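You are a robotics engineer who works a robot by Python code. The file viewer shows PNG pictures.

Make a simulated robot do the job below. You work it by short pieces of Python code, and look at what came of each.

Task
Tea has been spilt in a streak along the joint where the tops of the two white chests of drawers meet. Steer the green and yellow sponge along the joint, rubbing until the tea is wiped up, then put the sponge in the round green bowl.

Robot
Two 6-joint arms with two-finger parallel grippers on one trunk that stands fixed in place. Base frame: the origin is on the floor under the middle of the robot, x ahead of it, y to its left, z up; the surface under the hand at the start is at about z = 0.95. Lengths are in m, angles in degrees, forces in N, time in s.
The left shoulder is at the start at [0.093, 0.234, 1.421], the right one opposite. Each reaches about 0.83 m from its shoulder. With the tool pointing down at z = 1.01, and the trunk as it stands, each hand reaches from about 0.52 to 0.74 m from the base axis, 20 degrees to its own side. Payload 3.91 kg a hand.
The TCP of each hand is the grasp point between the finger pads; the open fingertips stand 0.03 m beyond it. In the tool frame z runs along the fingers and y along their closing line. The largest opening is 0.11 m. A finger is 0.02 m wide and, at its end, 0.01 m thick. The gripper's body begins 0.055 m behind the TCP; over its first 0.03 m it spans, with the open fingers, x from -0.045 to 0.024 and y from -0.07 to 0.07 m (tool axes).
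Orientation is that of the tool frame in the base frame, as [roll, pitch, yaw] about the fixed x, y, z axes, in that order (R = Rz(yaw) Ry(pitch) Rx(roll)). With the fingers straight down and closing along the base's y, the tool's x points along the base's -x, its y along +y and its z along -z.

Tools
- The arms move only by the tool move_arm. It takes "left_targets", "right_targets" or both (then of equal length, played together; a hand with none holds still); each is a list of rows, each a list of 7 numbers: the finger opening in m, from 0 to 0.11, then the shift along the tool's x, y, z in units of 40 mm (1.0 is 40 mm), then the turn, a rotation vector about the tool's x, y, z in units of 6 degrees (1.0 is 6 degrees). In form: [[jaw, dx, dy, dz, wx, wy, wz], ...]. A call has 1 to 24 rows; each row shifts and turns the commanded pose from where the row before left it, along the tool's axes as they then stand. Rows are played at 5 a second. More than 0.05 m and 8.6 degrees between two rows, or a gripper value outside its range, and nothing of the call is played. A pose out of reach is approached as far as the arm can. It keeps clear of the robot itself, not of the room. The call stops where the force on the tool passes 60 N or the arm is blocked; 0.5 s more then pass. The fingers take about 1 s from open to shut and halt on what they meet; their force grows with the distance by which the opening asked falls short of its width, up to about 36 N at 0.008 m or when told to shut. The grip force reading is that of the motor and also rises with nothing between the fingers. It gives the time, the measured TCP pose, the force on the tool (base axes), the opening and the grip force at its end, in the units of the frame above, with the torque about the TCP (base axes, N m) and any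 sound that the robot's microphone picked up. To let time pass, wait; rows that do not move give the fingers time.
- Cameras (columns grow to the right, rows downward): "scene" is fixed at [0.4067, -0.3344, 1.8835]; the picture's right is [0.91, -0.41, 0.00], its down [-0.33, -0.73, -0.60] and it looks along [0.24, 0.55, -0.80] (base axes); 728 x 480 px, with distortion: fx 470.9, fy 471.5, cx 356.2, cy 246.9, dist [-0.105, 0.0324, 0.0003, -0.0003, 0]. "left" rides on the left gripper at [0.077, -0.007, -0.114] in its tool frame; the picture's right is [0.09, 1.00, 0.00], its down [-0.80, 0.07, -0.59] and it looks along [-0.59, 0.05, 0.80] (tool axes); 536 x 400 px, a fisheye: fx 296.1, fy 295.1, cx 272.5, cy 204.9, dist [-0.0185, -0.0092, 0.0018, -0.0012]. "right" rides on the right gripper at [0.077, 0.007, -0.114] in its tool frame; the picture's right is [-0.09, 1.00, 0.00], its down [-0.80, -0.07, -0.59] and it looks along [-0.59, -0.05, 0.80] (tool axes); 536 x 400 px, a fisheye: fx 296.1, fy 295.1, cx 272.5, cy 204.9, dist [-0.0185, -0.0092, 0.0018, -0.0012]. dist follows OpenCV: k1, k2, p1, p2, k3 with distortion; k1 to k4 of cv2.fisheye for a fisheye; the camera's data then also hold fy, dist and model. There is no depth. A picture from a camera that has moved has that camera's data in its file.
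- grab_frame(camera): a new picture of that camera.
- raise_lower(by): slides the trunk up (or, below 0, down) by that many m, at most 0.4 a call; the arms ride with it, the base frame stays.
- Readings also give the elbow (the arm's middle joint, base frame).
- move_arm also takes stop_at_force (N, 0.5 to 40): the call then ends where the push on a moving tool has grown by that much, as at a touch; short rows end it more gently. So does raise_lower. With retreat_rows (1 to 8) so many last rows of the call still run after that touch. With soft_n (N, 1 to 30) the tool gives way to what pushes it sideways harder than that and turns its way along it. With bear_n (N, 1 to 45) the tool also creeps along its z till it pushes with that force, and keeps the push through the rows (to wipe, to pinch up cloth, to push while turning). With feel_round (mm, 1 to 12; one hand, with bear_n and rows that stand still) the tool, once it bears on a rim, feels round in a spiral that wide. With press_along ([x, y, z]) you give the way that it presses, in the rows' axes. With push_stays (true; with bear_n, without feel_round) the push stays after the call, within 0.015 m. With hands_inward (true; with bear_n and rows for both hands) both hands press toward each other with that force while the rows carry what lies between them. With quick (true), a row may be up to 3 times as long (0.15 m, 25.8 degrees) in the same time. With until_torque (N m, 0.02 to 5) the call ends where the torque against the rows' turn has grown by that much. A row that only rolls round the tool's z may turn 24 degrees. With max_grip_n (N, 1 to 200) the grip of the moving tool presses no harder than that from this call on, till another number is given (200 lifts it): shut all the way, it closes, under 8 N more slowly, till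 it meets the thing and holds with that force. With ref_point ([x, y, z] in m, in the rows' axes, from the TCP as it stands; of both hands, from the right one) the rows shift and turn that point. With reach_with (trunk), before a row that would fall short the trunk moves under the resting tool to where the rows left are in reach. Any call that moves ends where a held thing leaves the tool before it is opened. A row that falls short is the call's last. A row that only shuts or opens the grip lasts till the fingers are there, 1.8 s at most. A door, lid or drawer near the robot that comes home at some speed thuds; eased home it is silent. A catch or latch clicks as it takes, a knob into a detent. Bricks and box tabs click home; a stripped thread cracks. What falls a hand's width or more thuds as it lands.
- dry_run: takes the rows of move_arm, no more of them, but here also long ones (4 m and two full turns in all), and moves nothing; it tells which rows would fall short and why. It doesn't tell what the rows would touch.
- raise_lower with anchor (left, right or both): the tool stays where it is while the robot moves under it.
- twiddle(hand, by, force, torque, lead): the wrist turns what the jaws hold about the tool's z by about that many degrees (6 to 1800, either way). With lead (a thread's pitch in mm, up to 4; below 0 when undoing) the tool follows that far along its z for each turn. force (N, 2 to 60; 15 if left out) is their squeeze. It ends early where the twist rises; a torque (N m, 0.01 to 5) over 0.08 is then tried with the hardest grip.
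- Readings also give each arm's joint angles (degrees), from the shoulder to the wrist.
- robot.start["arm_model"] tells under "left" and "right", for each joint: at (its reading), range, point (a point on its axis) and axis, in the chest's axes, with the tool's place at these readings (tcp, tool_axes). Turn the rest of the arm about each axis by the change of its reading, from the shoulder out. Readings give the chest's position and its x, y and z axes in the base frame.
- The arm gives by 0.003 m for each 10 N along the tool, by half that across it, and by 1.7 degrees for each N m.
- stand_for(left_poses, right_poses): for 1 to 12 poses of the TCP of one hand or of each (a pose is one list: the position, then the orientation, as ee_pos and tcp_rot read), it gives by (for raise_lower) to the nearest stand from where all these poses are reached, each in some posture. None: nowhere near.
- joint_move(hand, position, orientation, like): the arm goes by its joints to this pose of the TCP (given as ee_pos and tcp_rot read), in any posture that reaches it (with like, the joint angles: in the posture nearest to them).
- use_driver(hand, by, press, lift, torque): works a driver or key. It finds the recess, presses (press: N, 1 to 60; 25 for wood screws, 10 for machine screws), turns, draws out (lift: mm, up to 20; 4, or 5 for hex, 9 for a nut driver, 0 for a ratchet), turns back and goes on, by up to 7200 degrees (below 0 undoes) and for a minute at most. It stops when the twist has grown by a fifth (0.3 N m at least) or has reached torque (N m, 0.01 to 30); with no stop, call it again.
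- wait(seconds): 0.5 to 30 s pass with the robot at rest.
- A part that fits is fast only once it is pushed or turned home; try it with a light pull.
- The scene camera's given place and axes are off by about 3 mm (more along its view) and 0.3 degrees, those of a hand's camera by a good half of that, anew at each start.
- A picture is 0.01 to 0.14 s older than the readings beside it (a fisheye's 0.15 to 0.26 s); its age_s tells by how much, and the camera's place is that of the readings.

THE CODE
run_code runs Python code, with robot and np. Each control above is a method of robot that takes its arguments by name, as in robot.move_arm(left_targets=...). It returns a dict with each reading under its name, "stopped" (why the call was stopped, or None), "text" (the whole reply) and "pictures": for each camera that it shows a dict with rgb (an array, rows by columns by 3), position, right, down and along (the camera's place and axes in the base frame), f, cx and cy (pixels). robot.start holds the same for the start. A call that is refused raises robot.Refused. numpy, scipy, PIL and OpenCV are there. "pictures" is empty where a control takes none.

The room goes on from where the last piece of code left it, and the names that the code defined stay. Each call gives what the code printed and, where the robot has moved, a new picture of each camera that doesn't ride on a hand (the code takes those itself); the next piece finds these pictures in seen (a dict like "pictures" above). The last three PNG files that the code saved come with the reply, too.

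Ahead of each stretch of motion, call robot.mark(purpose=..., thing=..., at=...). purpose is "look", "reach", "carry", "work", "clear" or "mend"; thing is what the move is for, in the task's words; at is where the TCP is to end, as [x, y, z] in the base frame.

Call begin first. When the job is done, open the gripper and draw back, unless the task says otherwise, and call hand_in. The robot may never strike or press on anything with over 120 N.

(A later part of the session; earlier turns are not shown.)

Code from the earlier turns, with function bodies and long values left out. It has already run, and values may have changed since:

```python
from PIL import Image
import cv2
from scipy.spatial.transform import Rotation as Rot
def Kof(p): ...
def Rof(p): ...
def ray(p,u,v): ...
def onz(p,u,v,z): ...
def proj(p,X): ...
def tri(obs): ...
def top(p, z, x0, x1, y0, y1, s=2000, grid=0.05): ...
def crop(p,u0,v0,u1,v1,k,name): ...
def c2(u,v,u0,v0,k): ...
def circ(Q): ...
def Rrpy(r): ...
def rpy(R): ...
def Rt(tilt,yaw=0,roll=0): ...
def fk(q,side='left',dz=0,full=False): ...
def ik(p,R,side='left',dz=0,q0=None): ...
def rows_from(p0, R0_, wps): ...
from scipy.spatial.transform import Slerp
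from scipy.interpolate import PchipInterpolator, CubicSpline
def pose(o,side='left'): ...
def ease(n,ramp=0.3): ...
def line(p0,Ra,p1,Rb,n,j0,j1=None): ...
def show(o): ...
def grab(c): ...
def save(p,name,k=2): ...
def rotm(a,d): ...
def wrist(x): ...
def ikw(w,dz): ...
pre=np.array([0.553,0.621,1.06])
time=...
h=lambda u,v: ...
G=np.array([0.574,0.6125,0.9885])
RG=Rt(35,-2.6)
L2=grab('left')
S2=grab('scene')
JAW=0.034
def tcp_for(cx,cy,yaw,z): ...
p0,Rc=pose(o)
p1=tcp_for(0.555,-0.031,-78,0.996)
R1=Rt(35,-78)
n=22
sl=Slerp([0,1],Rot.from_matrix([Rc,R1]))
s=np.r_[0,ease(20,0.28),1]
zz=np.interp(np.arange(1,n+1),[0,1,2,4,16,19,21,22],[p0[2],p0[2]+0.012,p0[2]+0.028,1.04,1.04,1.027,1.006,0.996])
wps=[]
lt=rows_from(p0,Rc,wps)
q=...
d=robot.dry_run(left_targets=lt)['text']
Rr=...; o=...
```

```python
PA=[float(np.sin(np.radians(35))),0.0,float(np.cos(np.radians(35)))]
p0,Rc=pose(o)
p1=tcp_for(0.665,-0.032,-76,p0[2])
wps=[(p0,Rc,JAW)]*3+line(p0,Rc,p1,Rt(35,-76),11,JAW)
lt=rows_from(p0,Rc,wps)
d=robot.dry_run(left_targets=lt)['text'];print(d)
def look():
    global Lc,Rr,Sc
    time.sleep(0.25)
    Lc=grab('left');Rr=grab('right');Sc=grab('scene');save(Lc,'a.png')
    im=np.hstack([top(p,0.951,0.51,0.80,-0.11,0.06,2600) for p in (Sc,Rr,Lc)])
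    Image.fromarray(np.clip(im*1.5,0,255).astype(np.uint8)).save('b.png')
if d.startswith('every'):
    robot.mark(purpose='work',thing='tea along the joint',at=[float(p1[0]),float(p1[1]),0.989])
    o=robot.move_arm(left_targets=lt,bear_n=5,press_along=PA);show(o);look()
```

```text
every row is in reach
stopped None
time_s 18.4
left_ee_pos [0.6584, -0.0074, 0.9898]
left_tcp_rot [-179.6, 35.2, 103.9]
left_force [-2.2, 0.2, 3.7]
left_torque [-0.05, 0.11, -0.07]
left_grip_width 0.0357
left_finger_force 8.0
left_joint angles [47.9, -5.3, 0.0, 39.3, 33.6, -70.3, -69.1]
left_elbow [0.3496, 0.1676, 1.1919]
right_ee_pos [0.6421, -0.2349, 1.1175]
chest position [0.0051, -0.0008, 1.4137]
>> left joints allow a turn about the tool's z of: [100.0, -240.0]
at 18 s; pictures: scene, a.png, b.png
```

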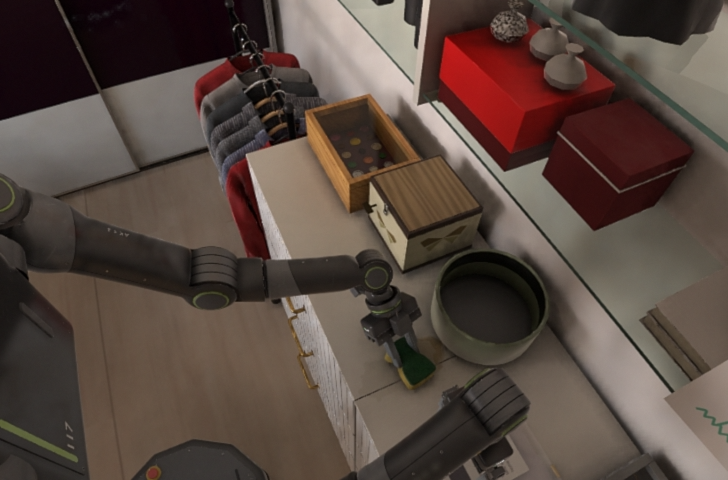

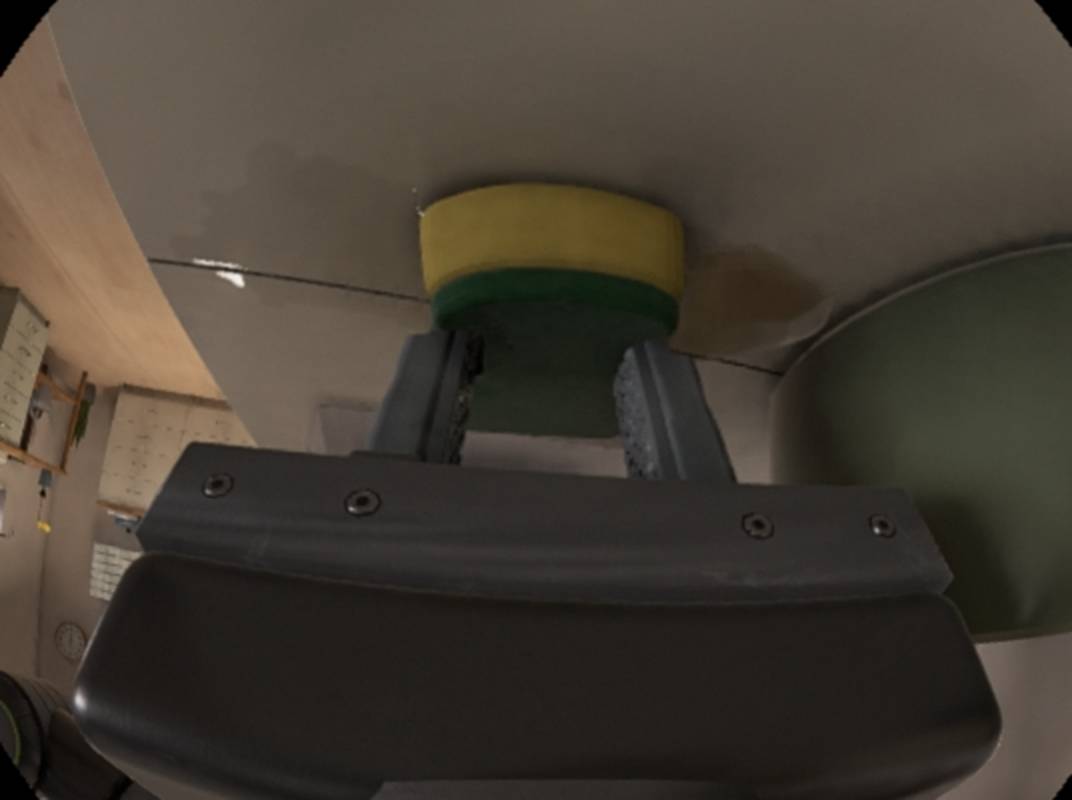

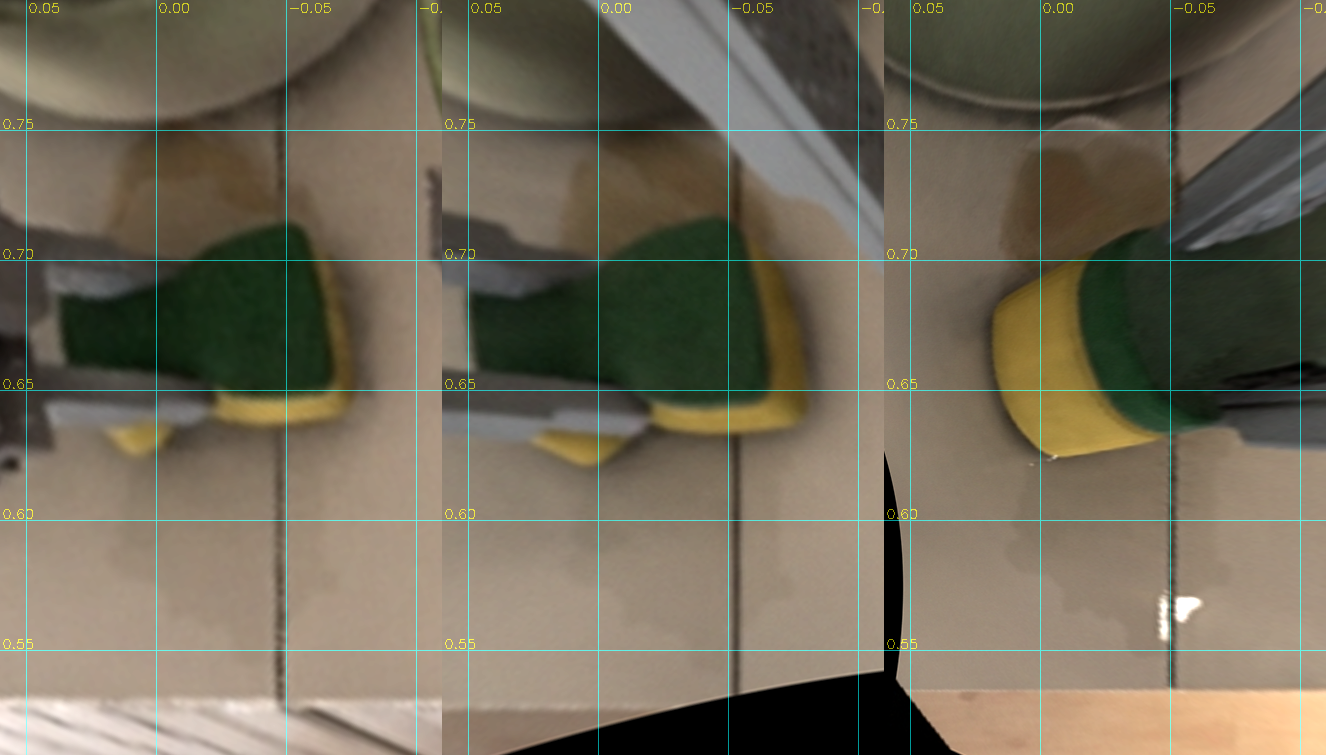

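```python
def cen(o):
    p,R=pose(o);a=np.arctan2(R[1,2],R[0,2]);return [p[0]+0.024*np.cos(a),p[1]+0.024*np.sin(a),np.degrees(a)]
def wipe(keys,force=6,go=True):
    # keys: (row, cx, cy, yaw)
    global o
    p0,Rc=pose(o);K=np.array([[0,*cen(o)]]+[list(k) for k in keys],float)
    f=PchipInterpolator(K[:,0],K[:,1:]);C=f(np.arange(1,int(K[-1,0])+1))
    wps=[(tcp_for(*c,p0[2]),Rt(35,c[2]),JAW) for c in C]
    lt=rows_from(p0,Rc,wps)
    gap=9
    for c in C:
        a=np.radians(c[2]);v=np.array([0.869,0.003])-c[:2];l=np.abs([v@[np.cos(a),np.sin(a)],v@[-np.sin(a),np.cos(a)]])-[0.0465,0.032]
        gap=min(gap,np.linalg.norm(np.maximum(l,0))-0.116)
    print('step',max(np.linalg.norm(r[1:4]) for r in lt)*.04,max(np.linalg.norm(r[4:]) for r in lt)*6,'gap',gap)
    d=robot.dry_run(left_targets=lt)['text'];print(d)
    if go and d.startswith('every'):
        robot.mark(purpose='work',thing='tea along the joint',at=wps[-1][0].tolist())
        o=robot.move_arm(left_targets=lt,bear_n=force,press_along=PA);show(o);look()
wipe([(1,0.665,-0.031,-73),(7,0.683,-0.036,-35),(11,0.698,-0.040,-12),(14,0.703,-0.036,-6)])
```

```text
step 0.004895871990299573 6.945425319673921 gap 0.0010303749929120865
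left hand would fall short: row 9, 10, 11 (row 9: the arm would meet the robot's body; short by 0.002 m and 3.0 degrees; the last pose is in reach with the trunk moved by -0.25 m; with reach_with the robot looks for a place from which the rows are in reach)
at 18 s; pictures: scene
```

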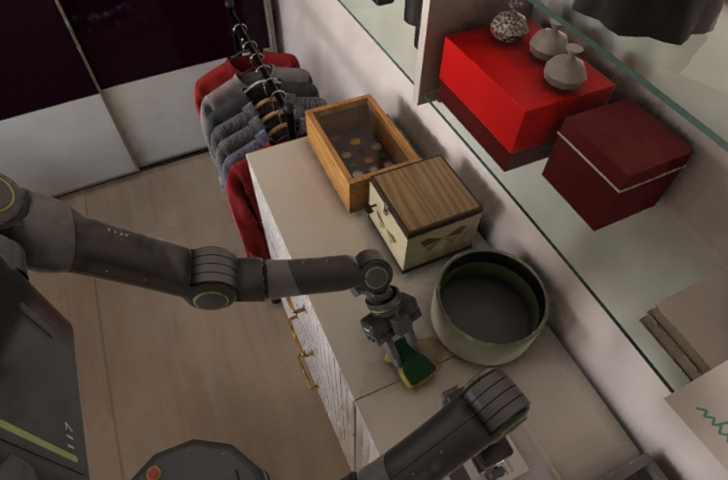

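```python
p0,Rc=pose(o)
for cy in (-0.05,-0.035,-0.02,-0.005):
    s=f'{cy}: '
    for yaw in (-45,-40,-35,-30,-25,-20,-15,-10):
        p=tcp_for(0.697,cy,yaw,0.988)
        d=robot.dry_run(left_targets=rows_from(p0,Rc,line(p0,Rc,p,Rt(35,yaw),12,JAW)))['text']
        s+=f"{yaw}:{'ok' if d.startswith('every') else 'X'} "
    print(s)
```

```text
-0.05: -45:ok -40:ok -35:ok -30:ok -25:ok -20:ok -15:X -10:X 
-0.035: -45:ok -40:ok -35:ok -30:ok -25:ok -20:ok -15:X -10:X 
-0.02: -45:ok -40:ok -35:ok -30:ok -25:ok -20:ok -15:ok -10:X 
-0.005: -45:ok -40:ok -35:ok -30:ok -25:ok -20:ok -15:ok -10:ok
at 18 s; pictures: scene
```

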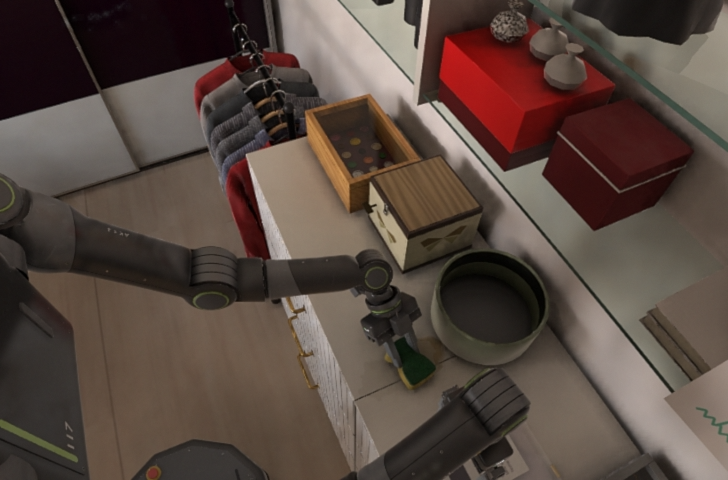

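```python
wipe([(1,0.665,-0.032,-73),(5,0.680,-0.041,-47),(10,0.700,-0.049,-25),(13,0.700,-0.035,-22),(16,0.699,-0.018,-18),(19,0.6995,-0.003,-15)])
```

```text
step 0.00554199434384514 7.184683029326523 gap -0.00011881881004054129
every row is in reach
stopped None
time_s 22.6
left_ee_pos [0.6766, -0.0006, 0.9887]
left_tcp_rot [-179.7, 35.4, 164.9]
left_force [0.1, -4.5, 6.6]
left_torque [-0.21, -0.01, -0.08]
left_grip_width 0.0354
left_finger_force 8.7
left_joint angles [37.3, -15.7, 0.0, 55.8, -11.1, -56.8, 2.6]
left_elbow [0.2902, 0.1223, 1.1526]
right_ee_pos [0.6394, -0.2361, 1.1167]
chest position [0.0052, -0.0027, 1.4134]
>> left joints allow a turn about the tool's z of: [170.0, -160.0]
at 23 s; pictures: scene, a.png, b.png
```

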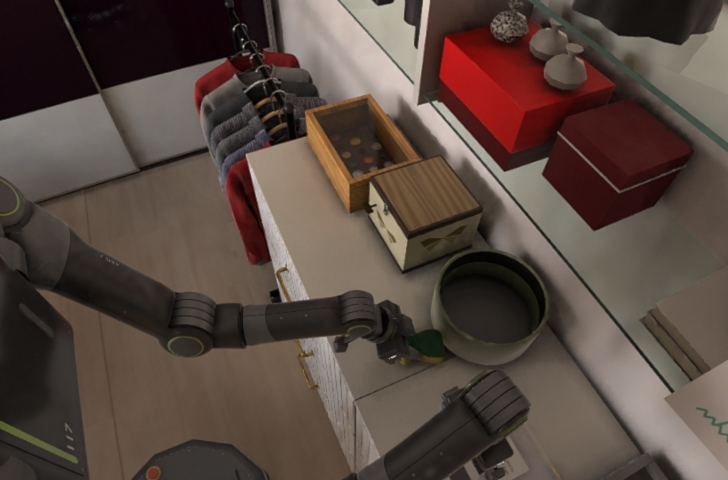

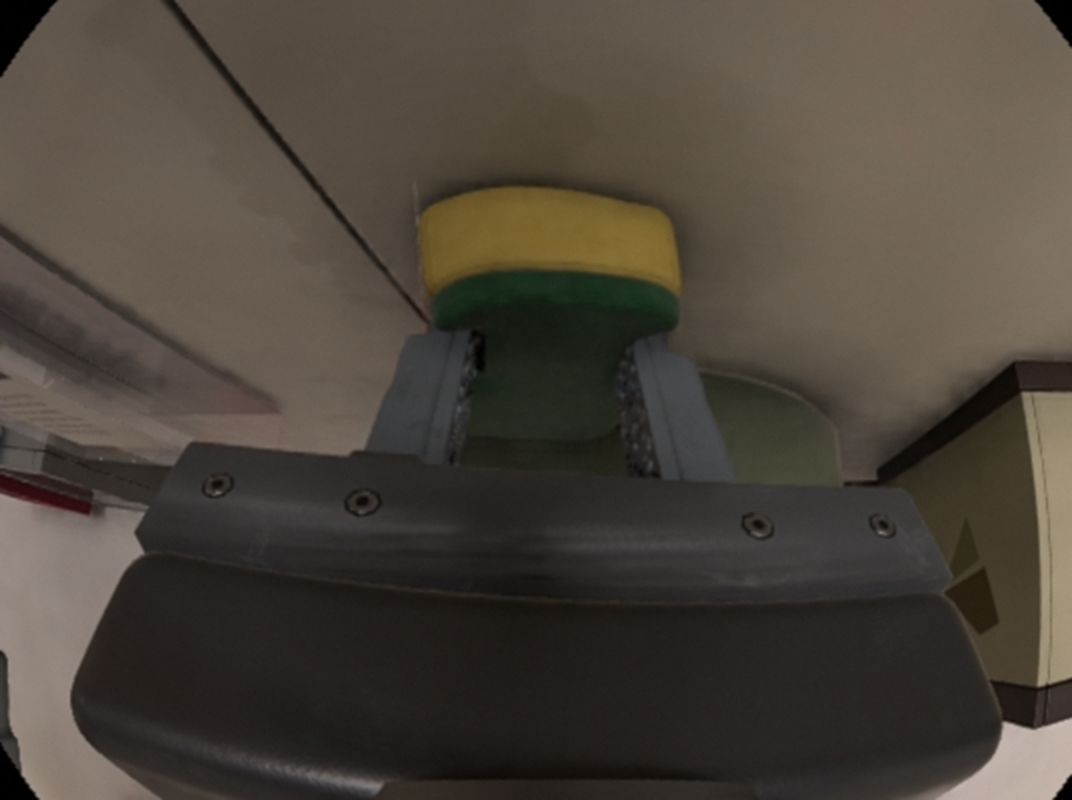

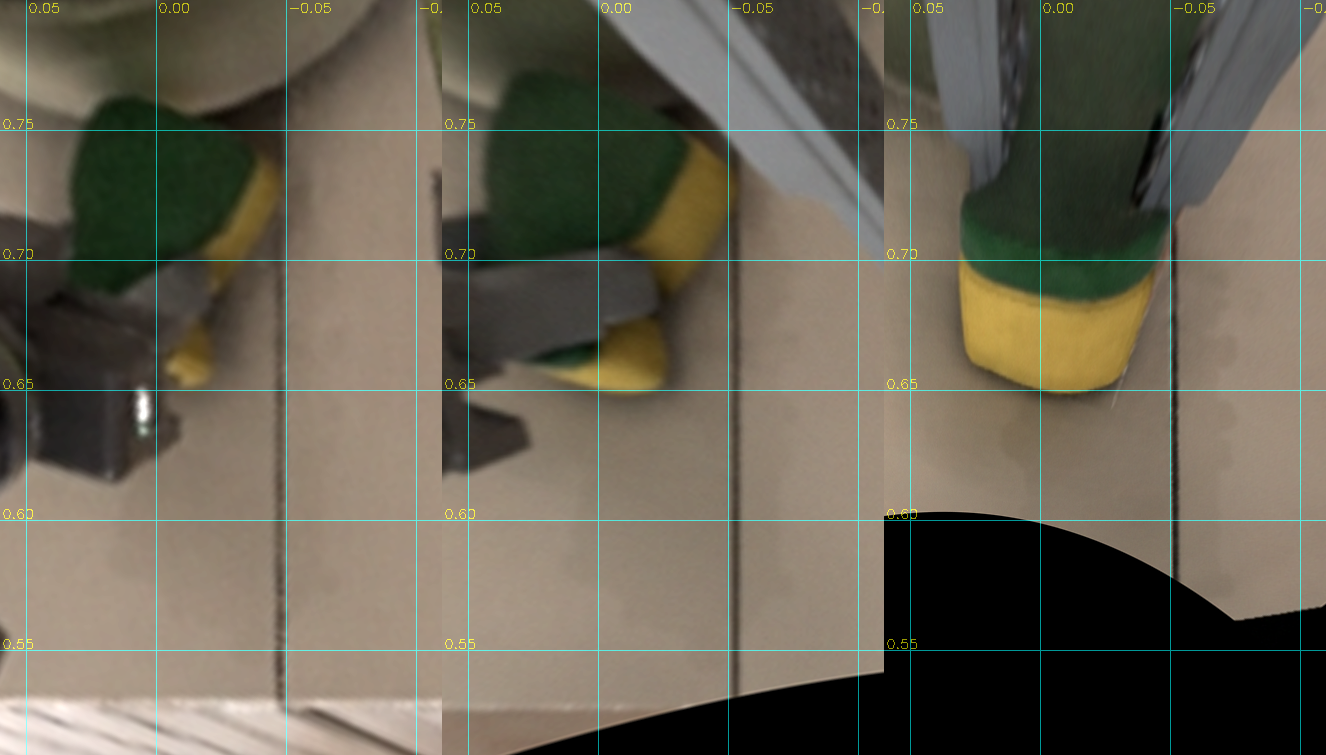

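```python
wipe([(3,0.699,-0.019,-19),(6,0.698,-0.040,-26),(10,0.672,-0.036,-50),(14,0.622,-0.033,-70),(18,0.574,-0.032,-77),(20,0.563,-0.032,-78)])
```

```text
step 0.0126743708175922 6.880639416553597 gap -0.0002528284860972424
every row is in reach
stopped None
time_s 27.1
left_ee_pos [0.5603, -0.0059, 0.9877]
left_tcp_rot [179.5, 34.8, 102.3]
left_force [3.8, 0.0, 6.0]
left_torque [-0.07, -0.15, 0.05]
left_grip_width 0.0354
left_finger_force 8.9
left_joint angles [26.5, -11.8, 0.0, 74.3, 22.5, -85.5, -66.2]
left_elbow [0.2453, 0.1504, 1.1142]
right_ee_pos [0.6411, -0.2354, 1.1167]
chest position [0.0066, -0.0012, 1.4149]
>> left joints allow a turn about the tool's z of: [100.0, -230.0]
at 27 s; pictures: scene, a.png, b.png
```

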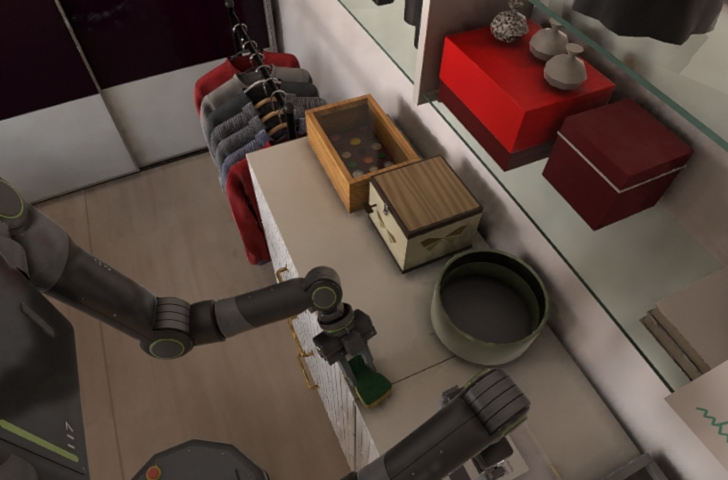

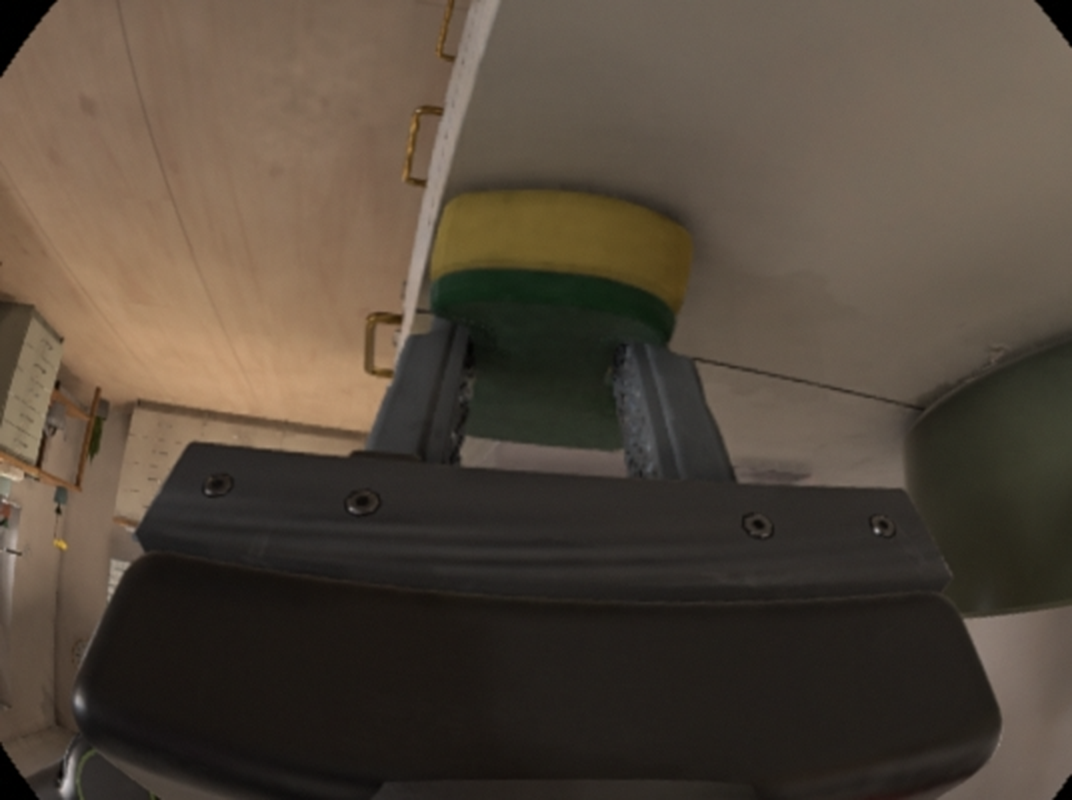

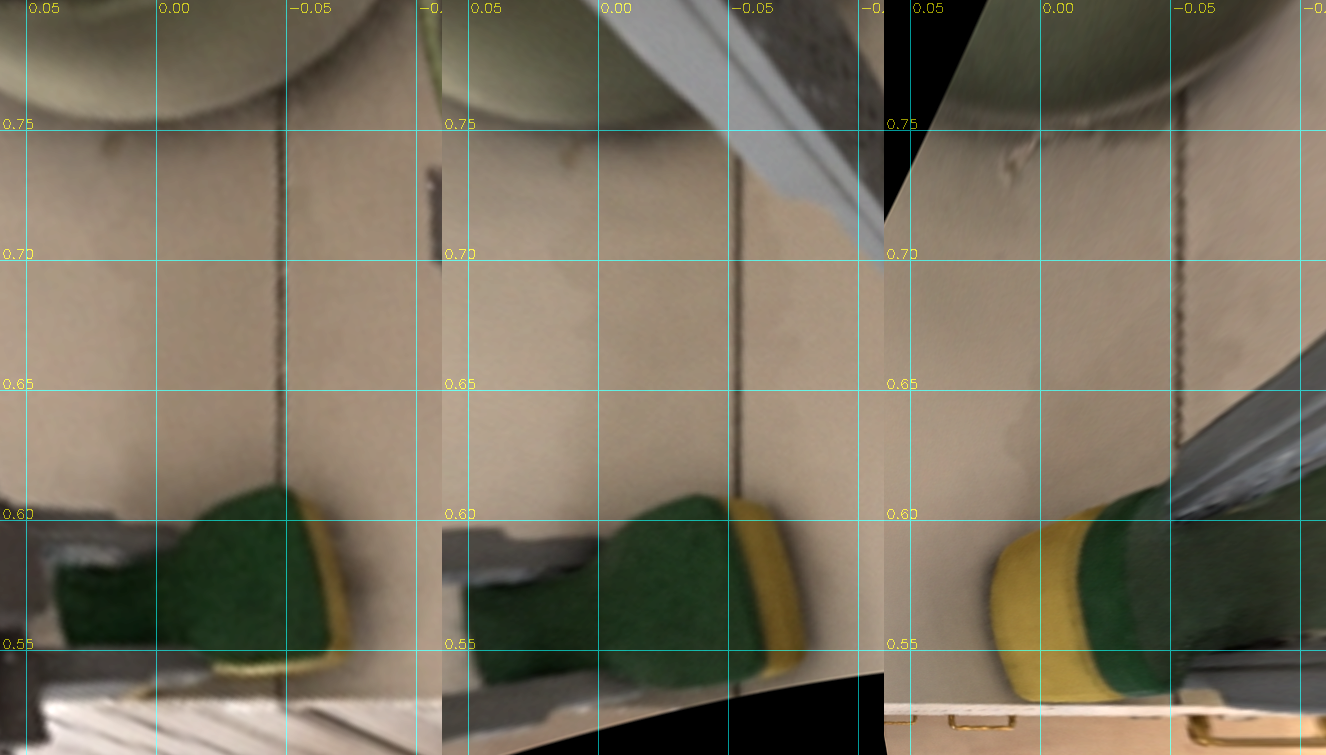

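```python
def avg(c,n=8):
    ps=[grab(c) for _ in range(n)];p=dict(ps[-1]);p['rgb']=np.mean([q['rgb'].astype(np.float32) for q in ps],0).astype(np.float32);return p
def enh(name='a.png',cams=('scene','right','left')):
    ims=[];ch=[]
    for c in cams:
        t=top(avg(c,4),0.951,0.51,0.80,-0.11,0.06,2600,0)
        md=np.median(t[150:450].reshape(-1,3),0)
        ims.append(np.clip((t/md-1)*450+140,0,255))
        r=cv2.GaussianBlur((t[...,2]+1)/(t[...,0]+1),(0,0),3);ch.append(np.clip((r-md[2]/md[0])*1500+150,0,255))
    Image.fromarray(np.hstack(ims).astype(np.uint8)).save(name);Image.fromarray(np.hstack(ch).astype(np.uint8)).save('c.png')
enh()
```

```text
at 27 s; pictures: a.png, c.png
```

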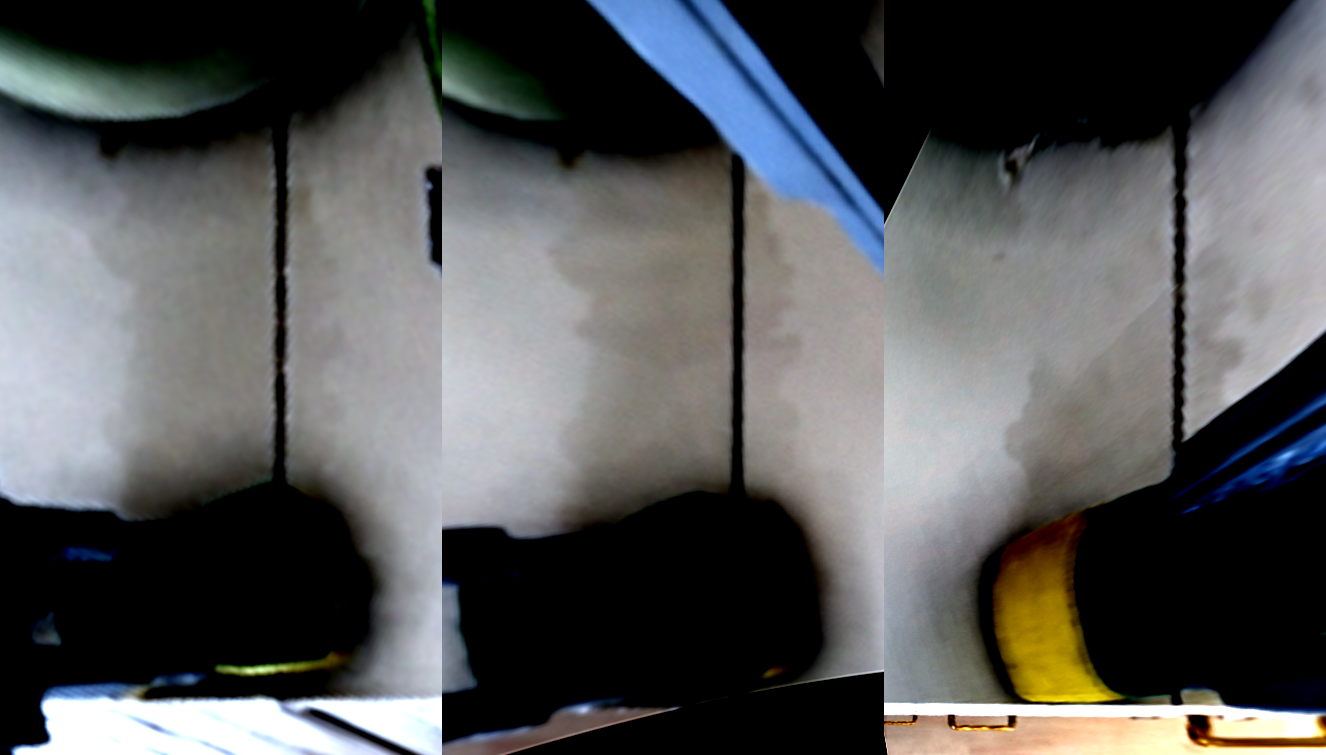

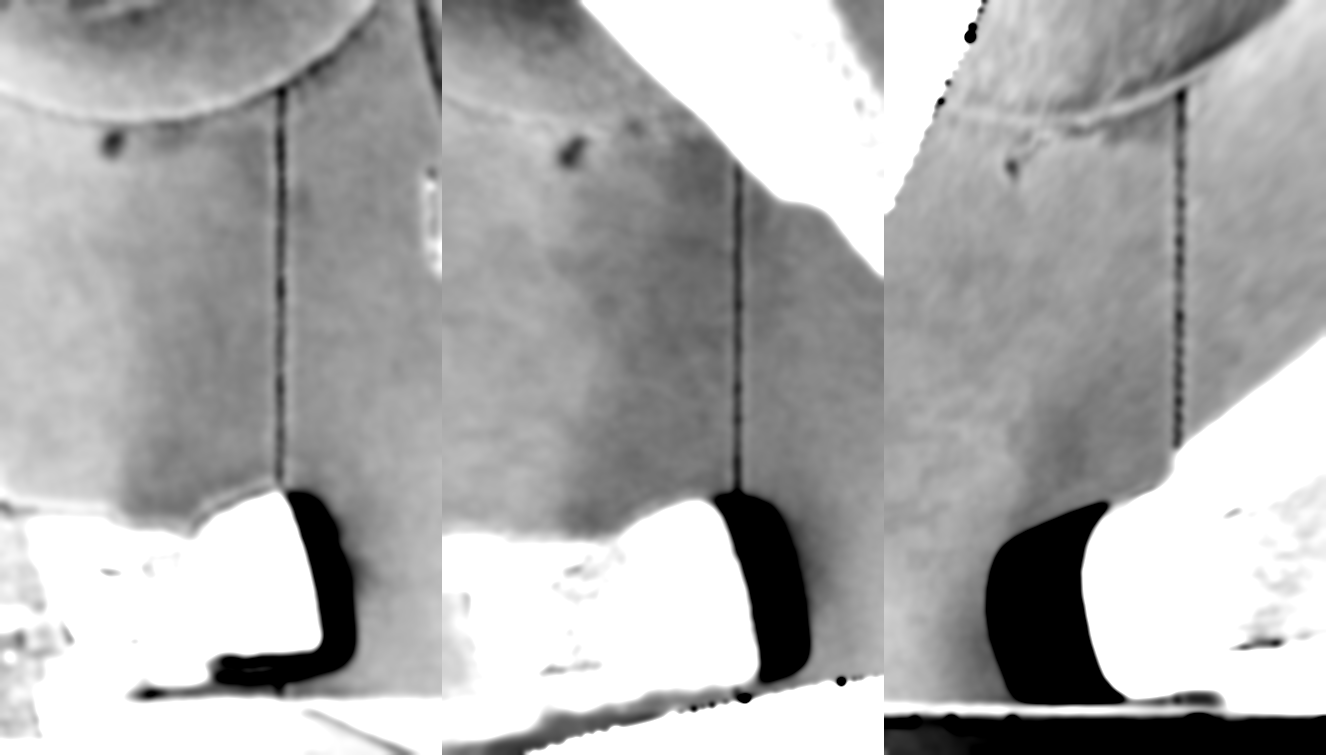

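```python
Sprev=avg('scene');Rprev=avg('right')
wipe([(1,0.570,-0.032,-77),(5,0.635,-0.034,-68),(9,0.684,-0.040,-42),(12,0.702,-0.044,-24),(15,0.703,-0.022,-17),(18,0.7045,0.0,-10),(21,0.707,0.018,-5)])
enh()
```

```text
step 0.018452808763424807 7.503598587724076 gap -0.0035396212419333273
every row is in reach
stopped None
time_s 31.8
left_ee_pos [0.6814, 0.0174, 0.989]
left_tcp_rot [-179.6, 34.5, 174.5]
left_force [-2.2, -4.2, 5.0]
left_torque [-0.17, 0.04, -0.07]
left_grip_width 0.0356
left_finger_force 8.5
left_joint angles [38.0, -15.5, 0.0, 55.1, -17.2, -58.2, 14.3]
left_elbow [0.291, 0.1224, 1.1536]
right_ee_pos [0.6405, -0.2364, 1.116]
chest position [0.0061, -0.0021, 1.4153]
>> left joints allow a turn about the tool's z of: [180.0, -150.0]
at 32 s; pictures: scene, b.png, a.png, c.png
```

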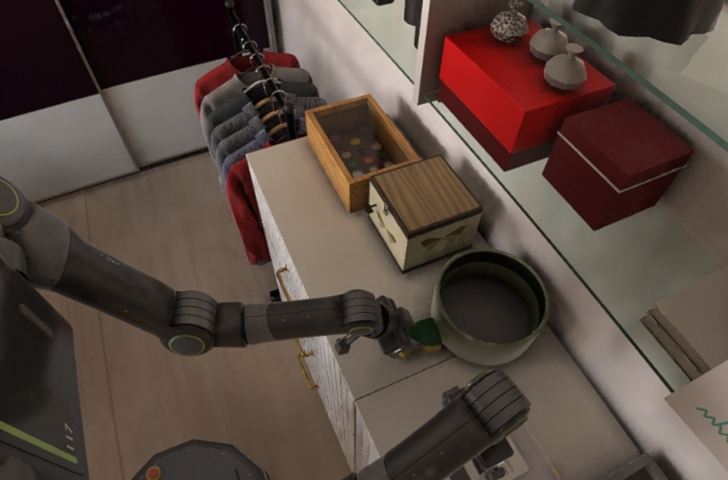

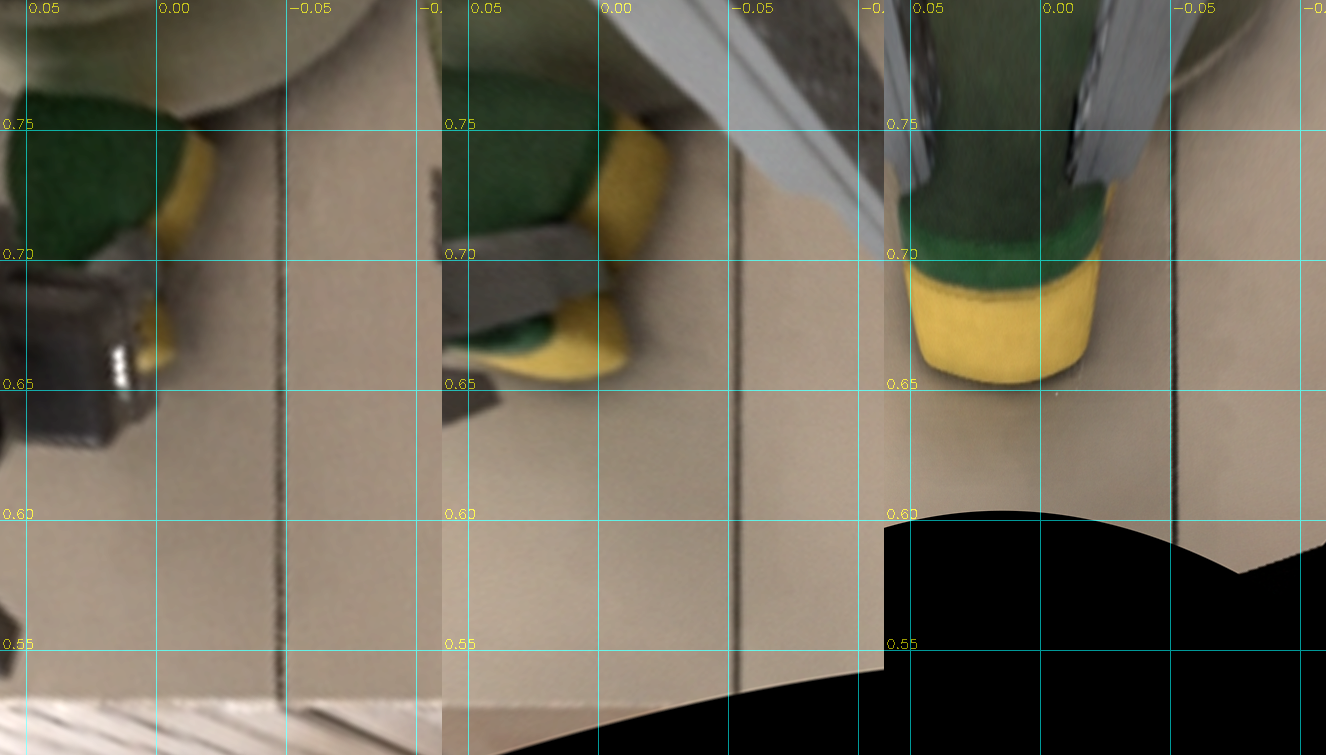

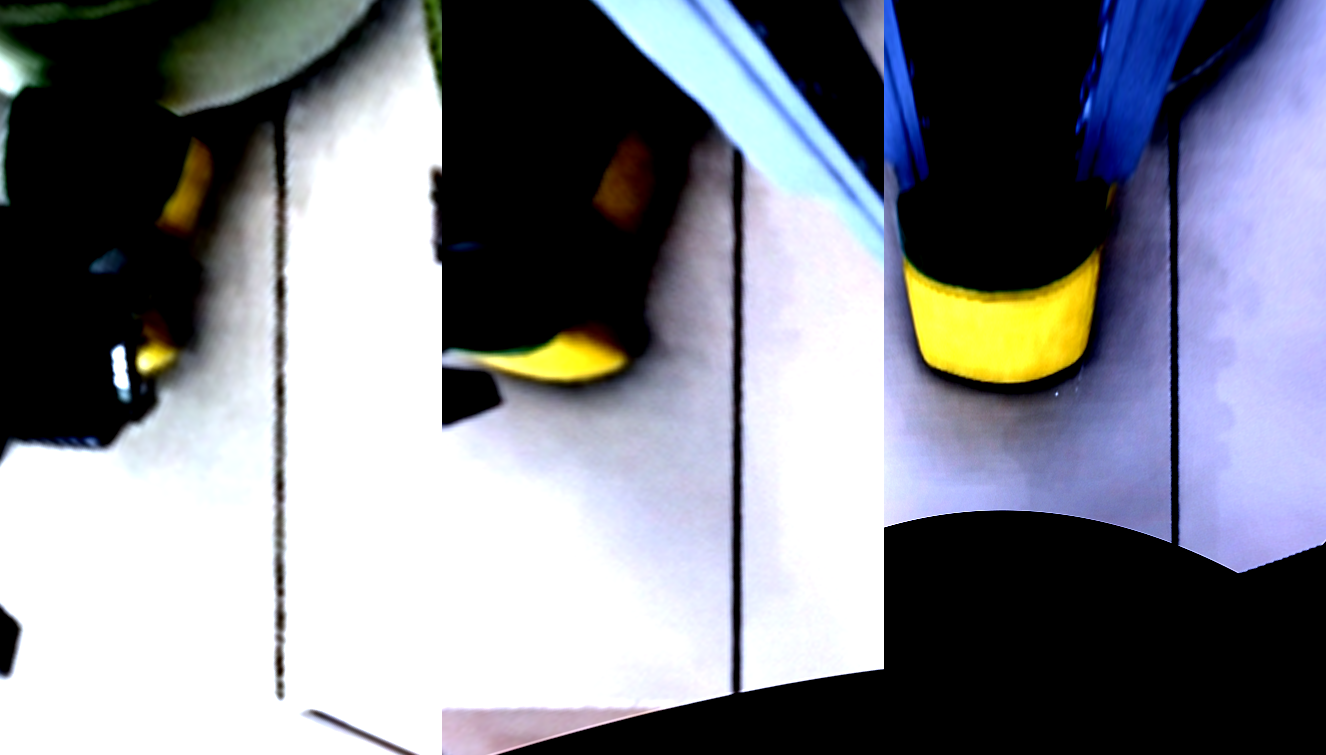

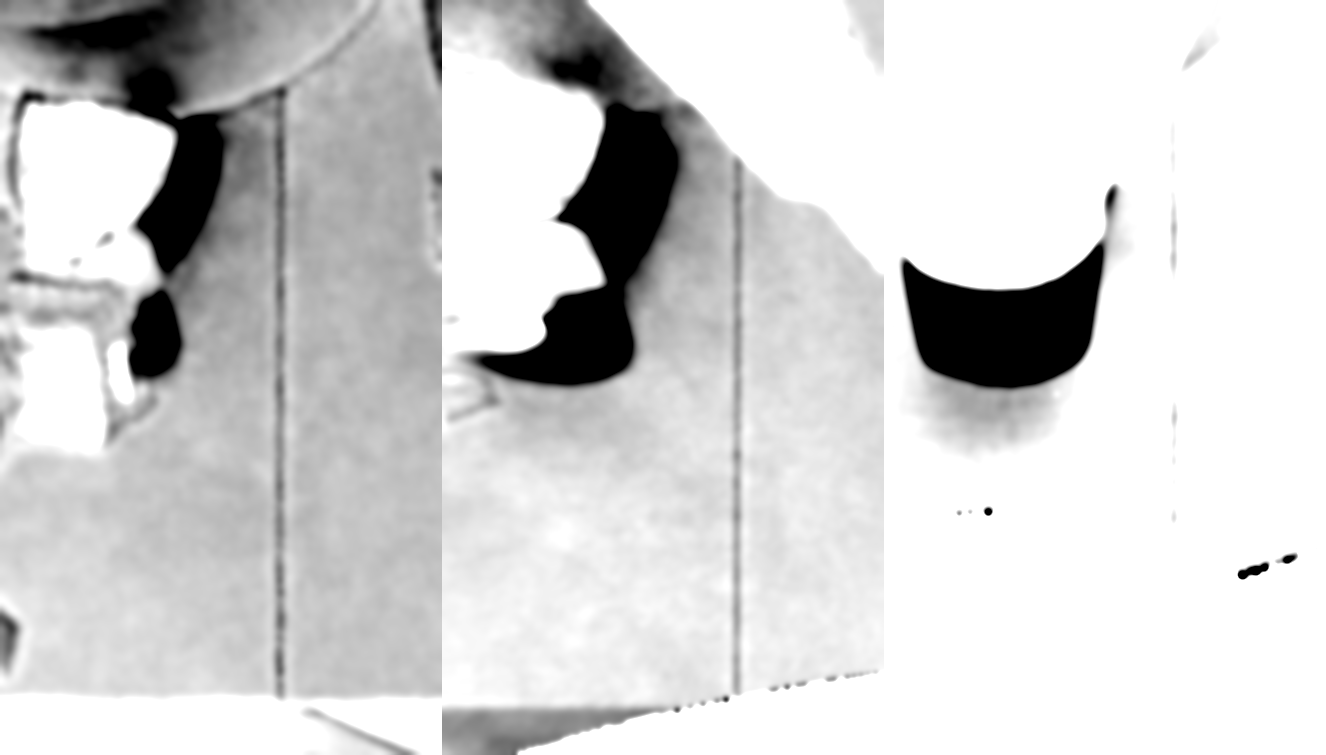

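```python
wipe([(2,0.704,0.012,-8),(5,0.694,-0.008,-24),(9,0.668,-0.031,-52),(13,0.618,-0.034,-71),(16,0.582,-0.033,-77),(17,0.577,-0.033,-77)])
enh()
```

```text
step 0.012248547297463807 7.480423899439507 gap 0.0014511356845253454
every row is in reach
stopped None
time_s 35.6
left_ee_pos [0.5729, -0.0085, 0.9892]
left_tcp_rot [179.0, 34.6, 103.1]
left_force [3.7, 0.6, 6.8]
left_torque [-0.06, -0.15, 0.03]
left_grip_width 0.0353
left_finger_force 8.4
left_joint angles [28.5, -11.3, 0.0, 71.3, 22.7, -83.3, -65.3]
left_elbow [0.2533, 0.1546, 1.1215]
right_ee_pos [0.6407, -0.2359, 1.1156]
chest position [0.0075, -0.0016, 1.4152]
>> left joints allow a turn about the tool's z of: [100.0, -230.0]
at 36 s; pictures: scene, b.png, a.png, c.png
```

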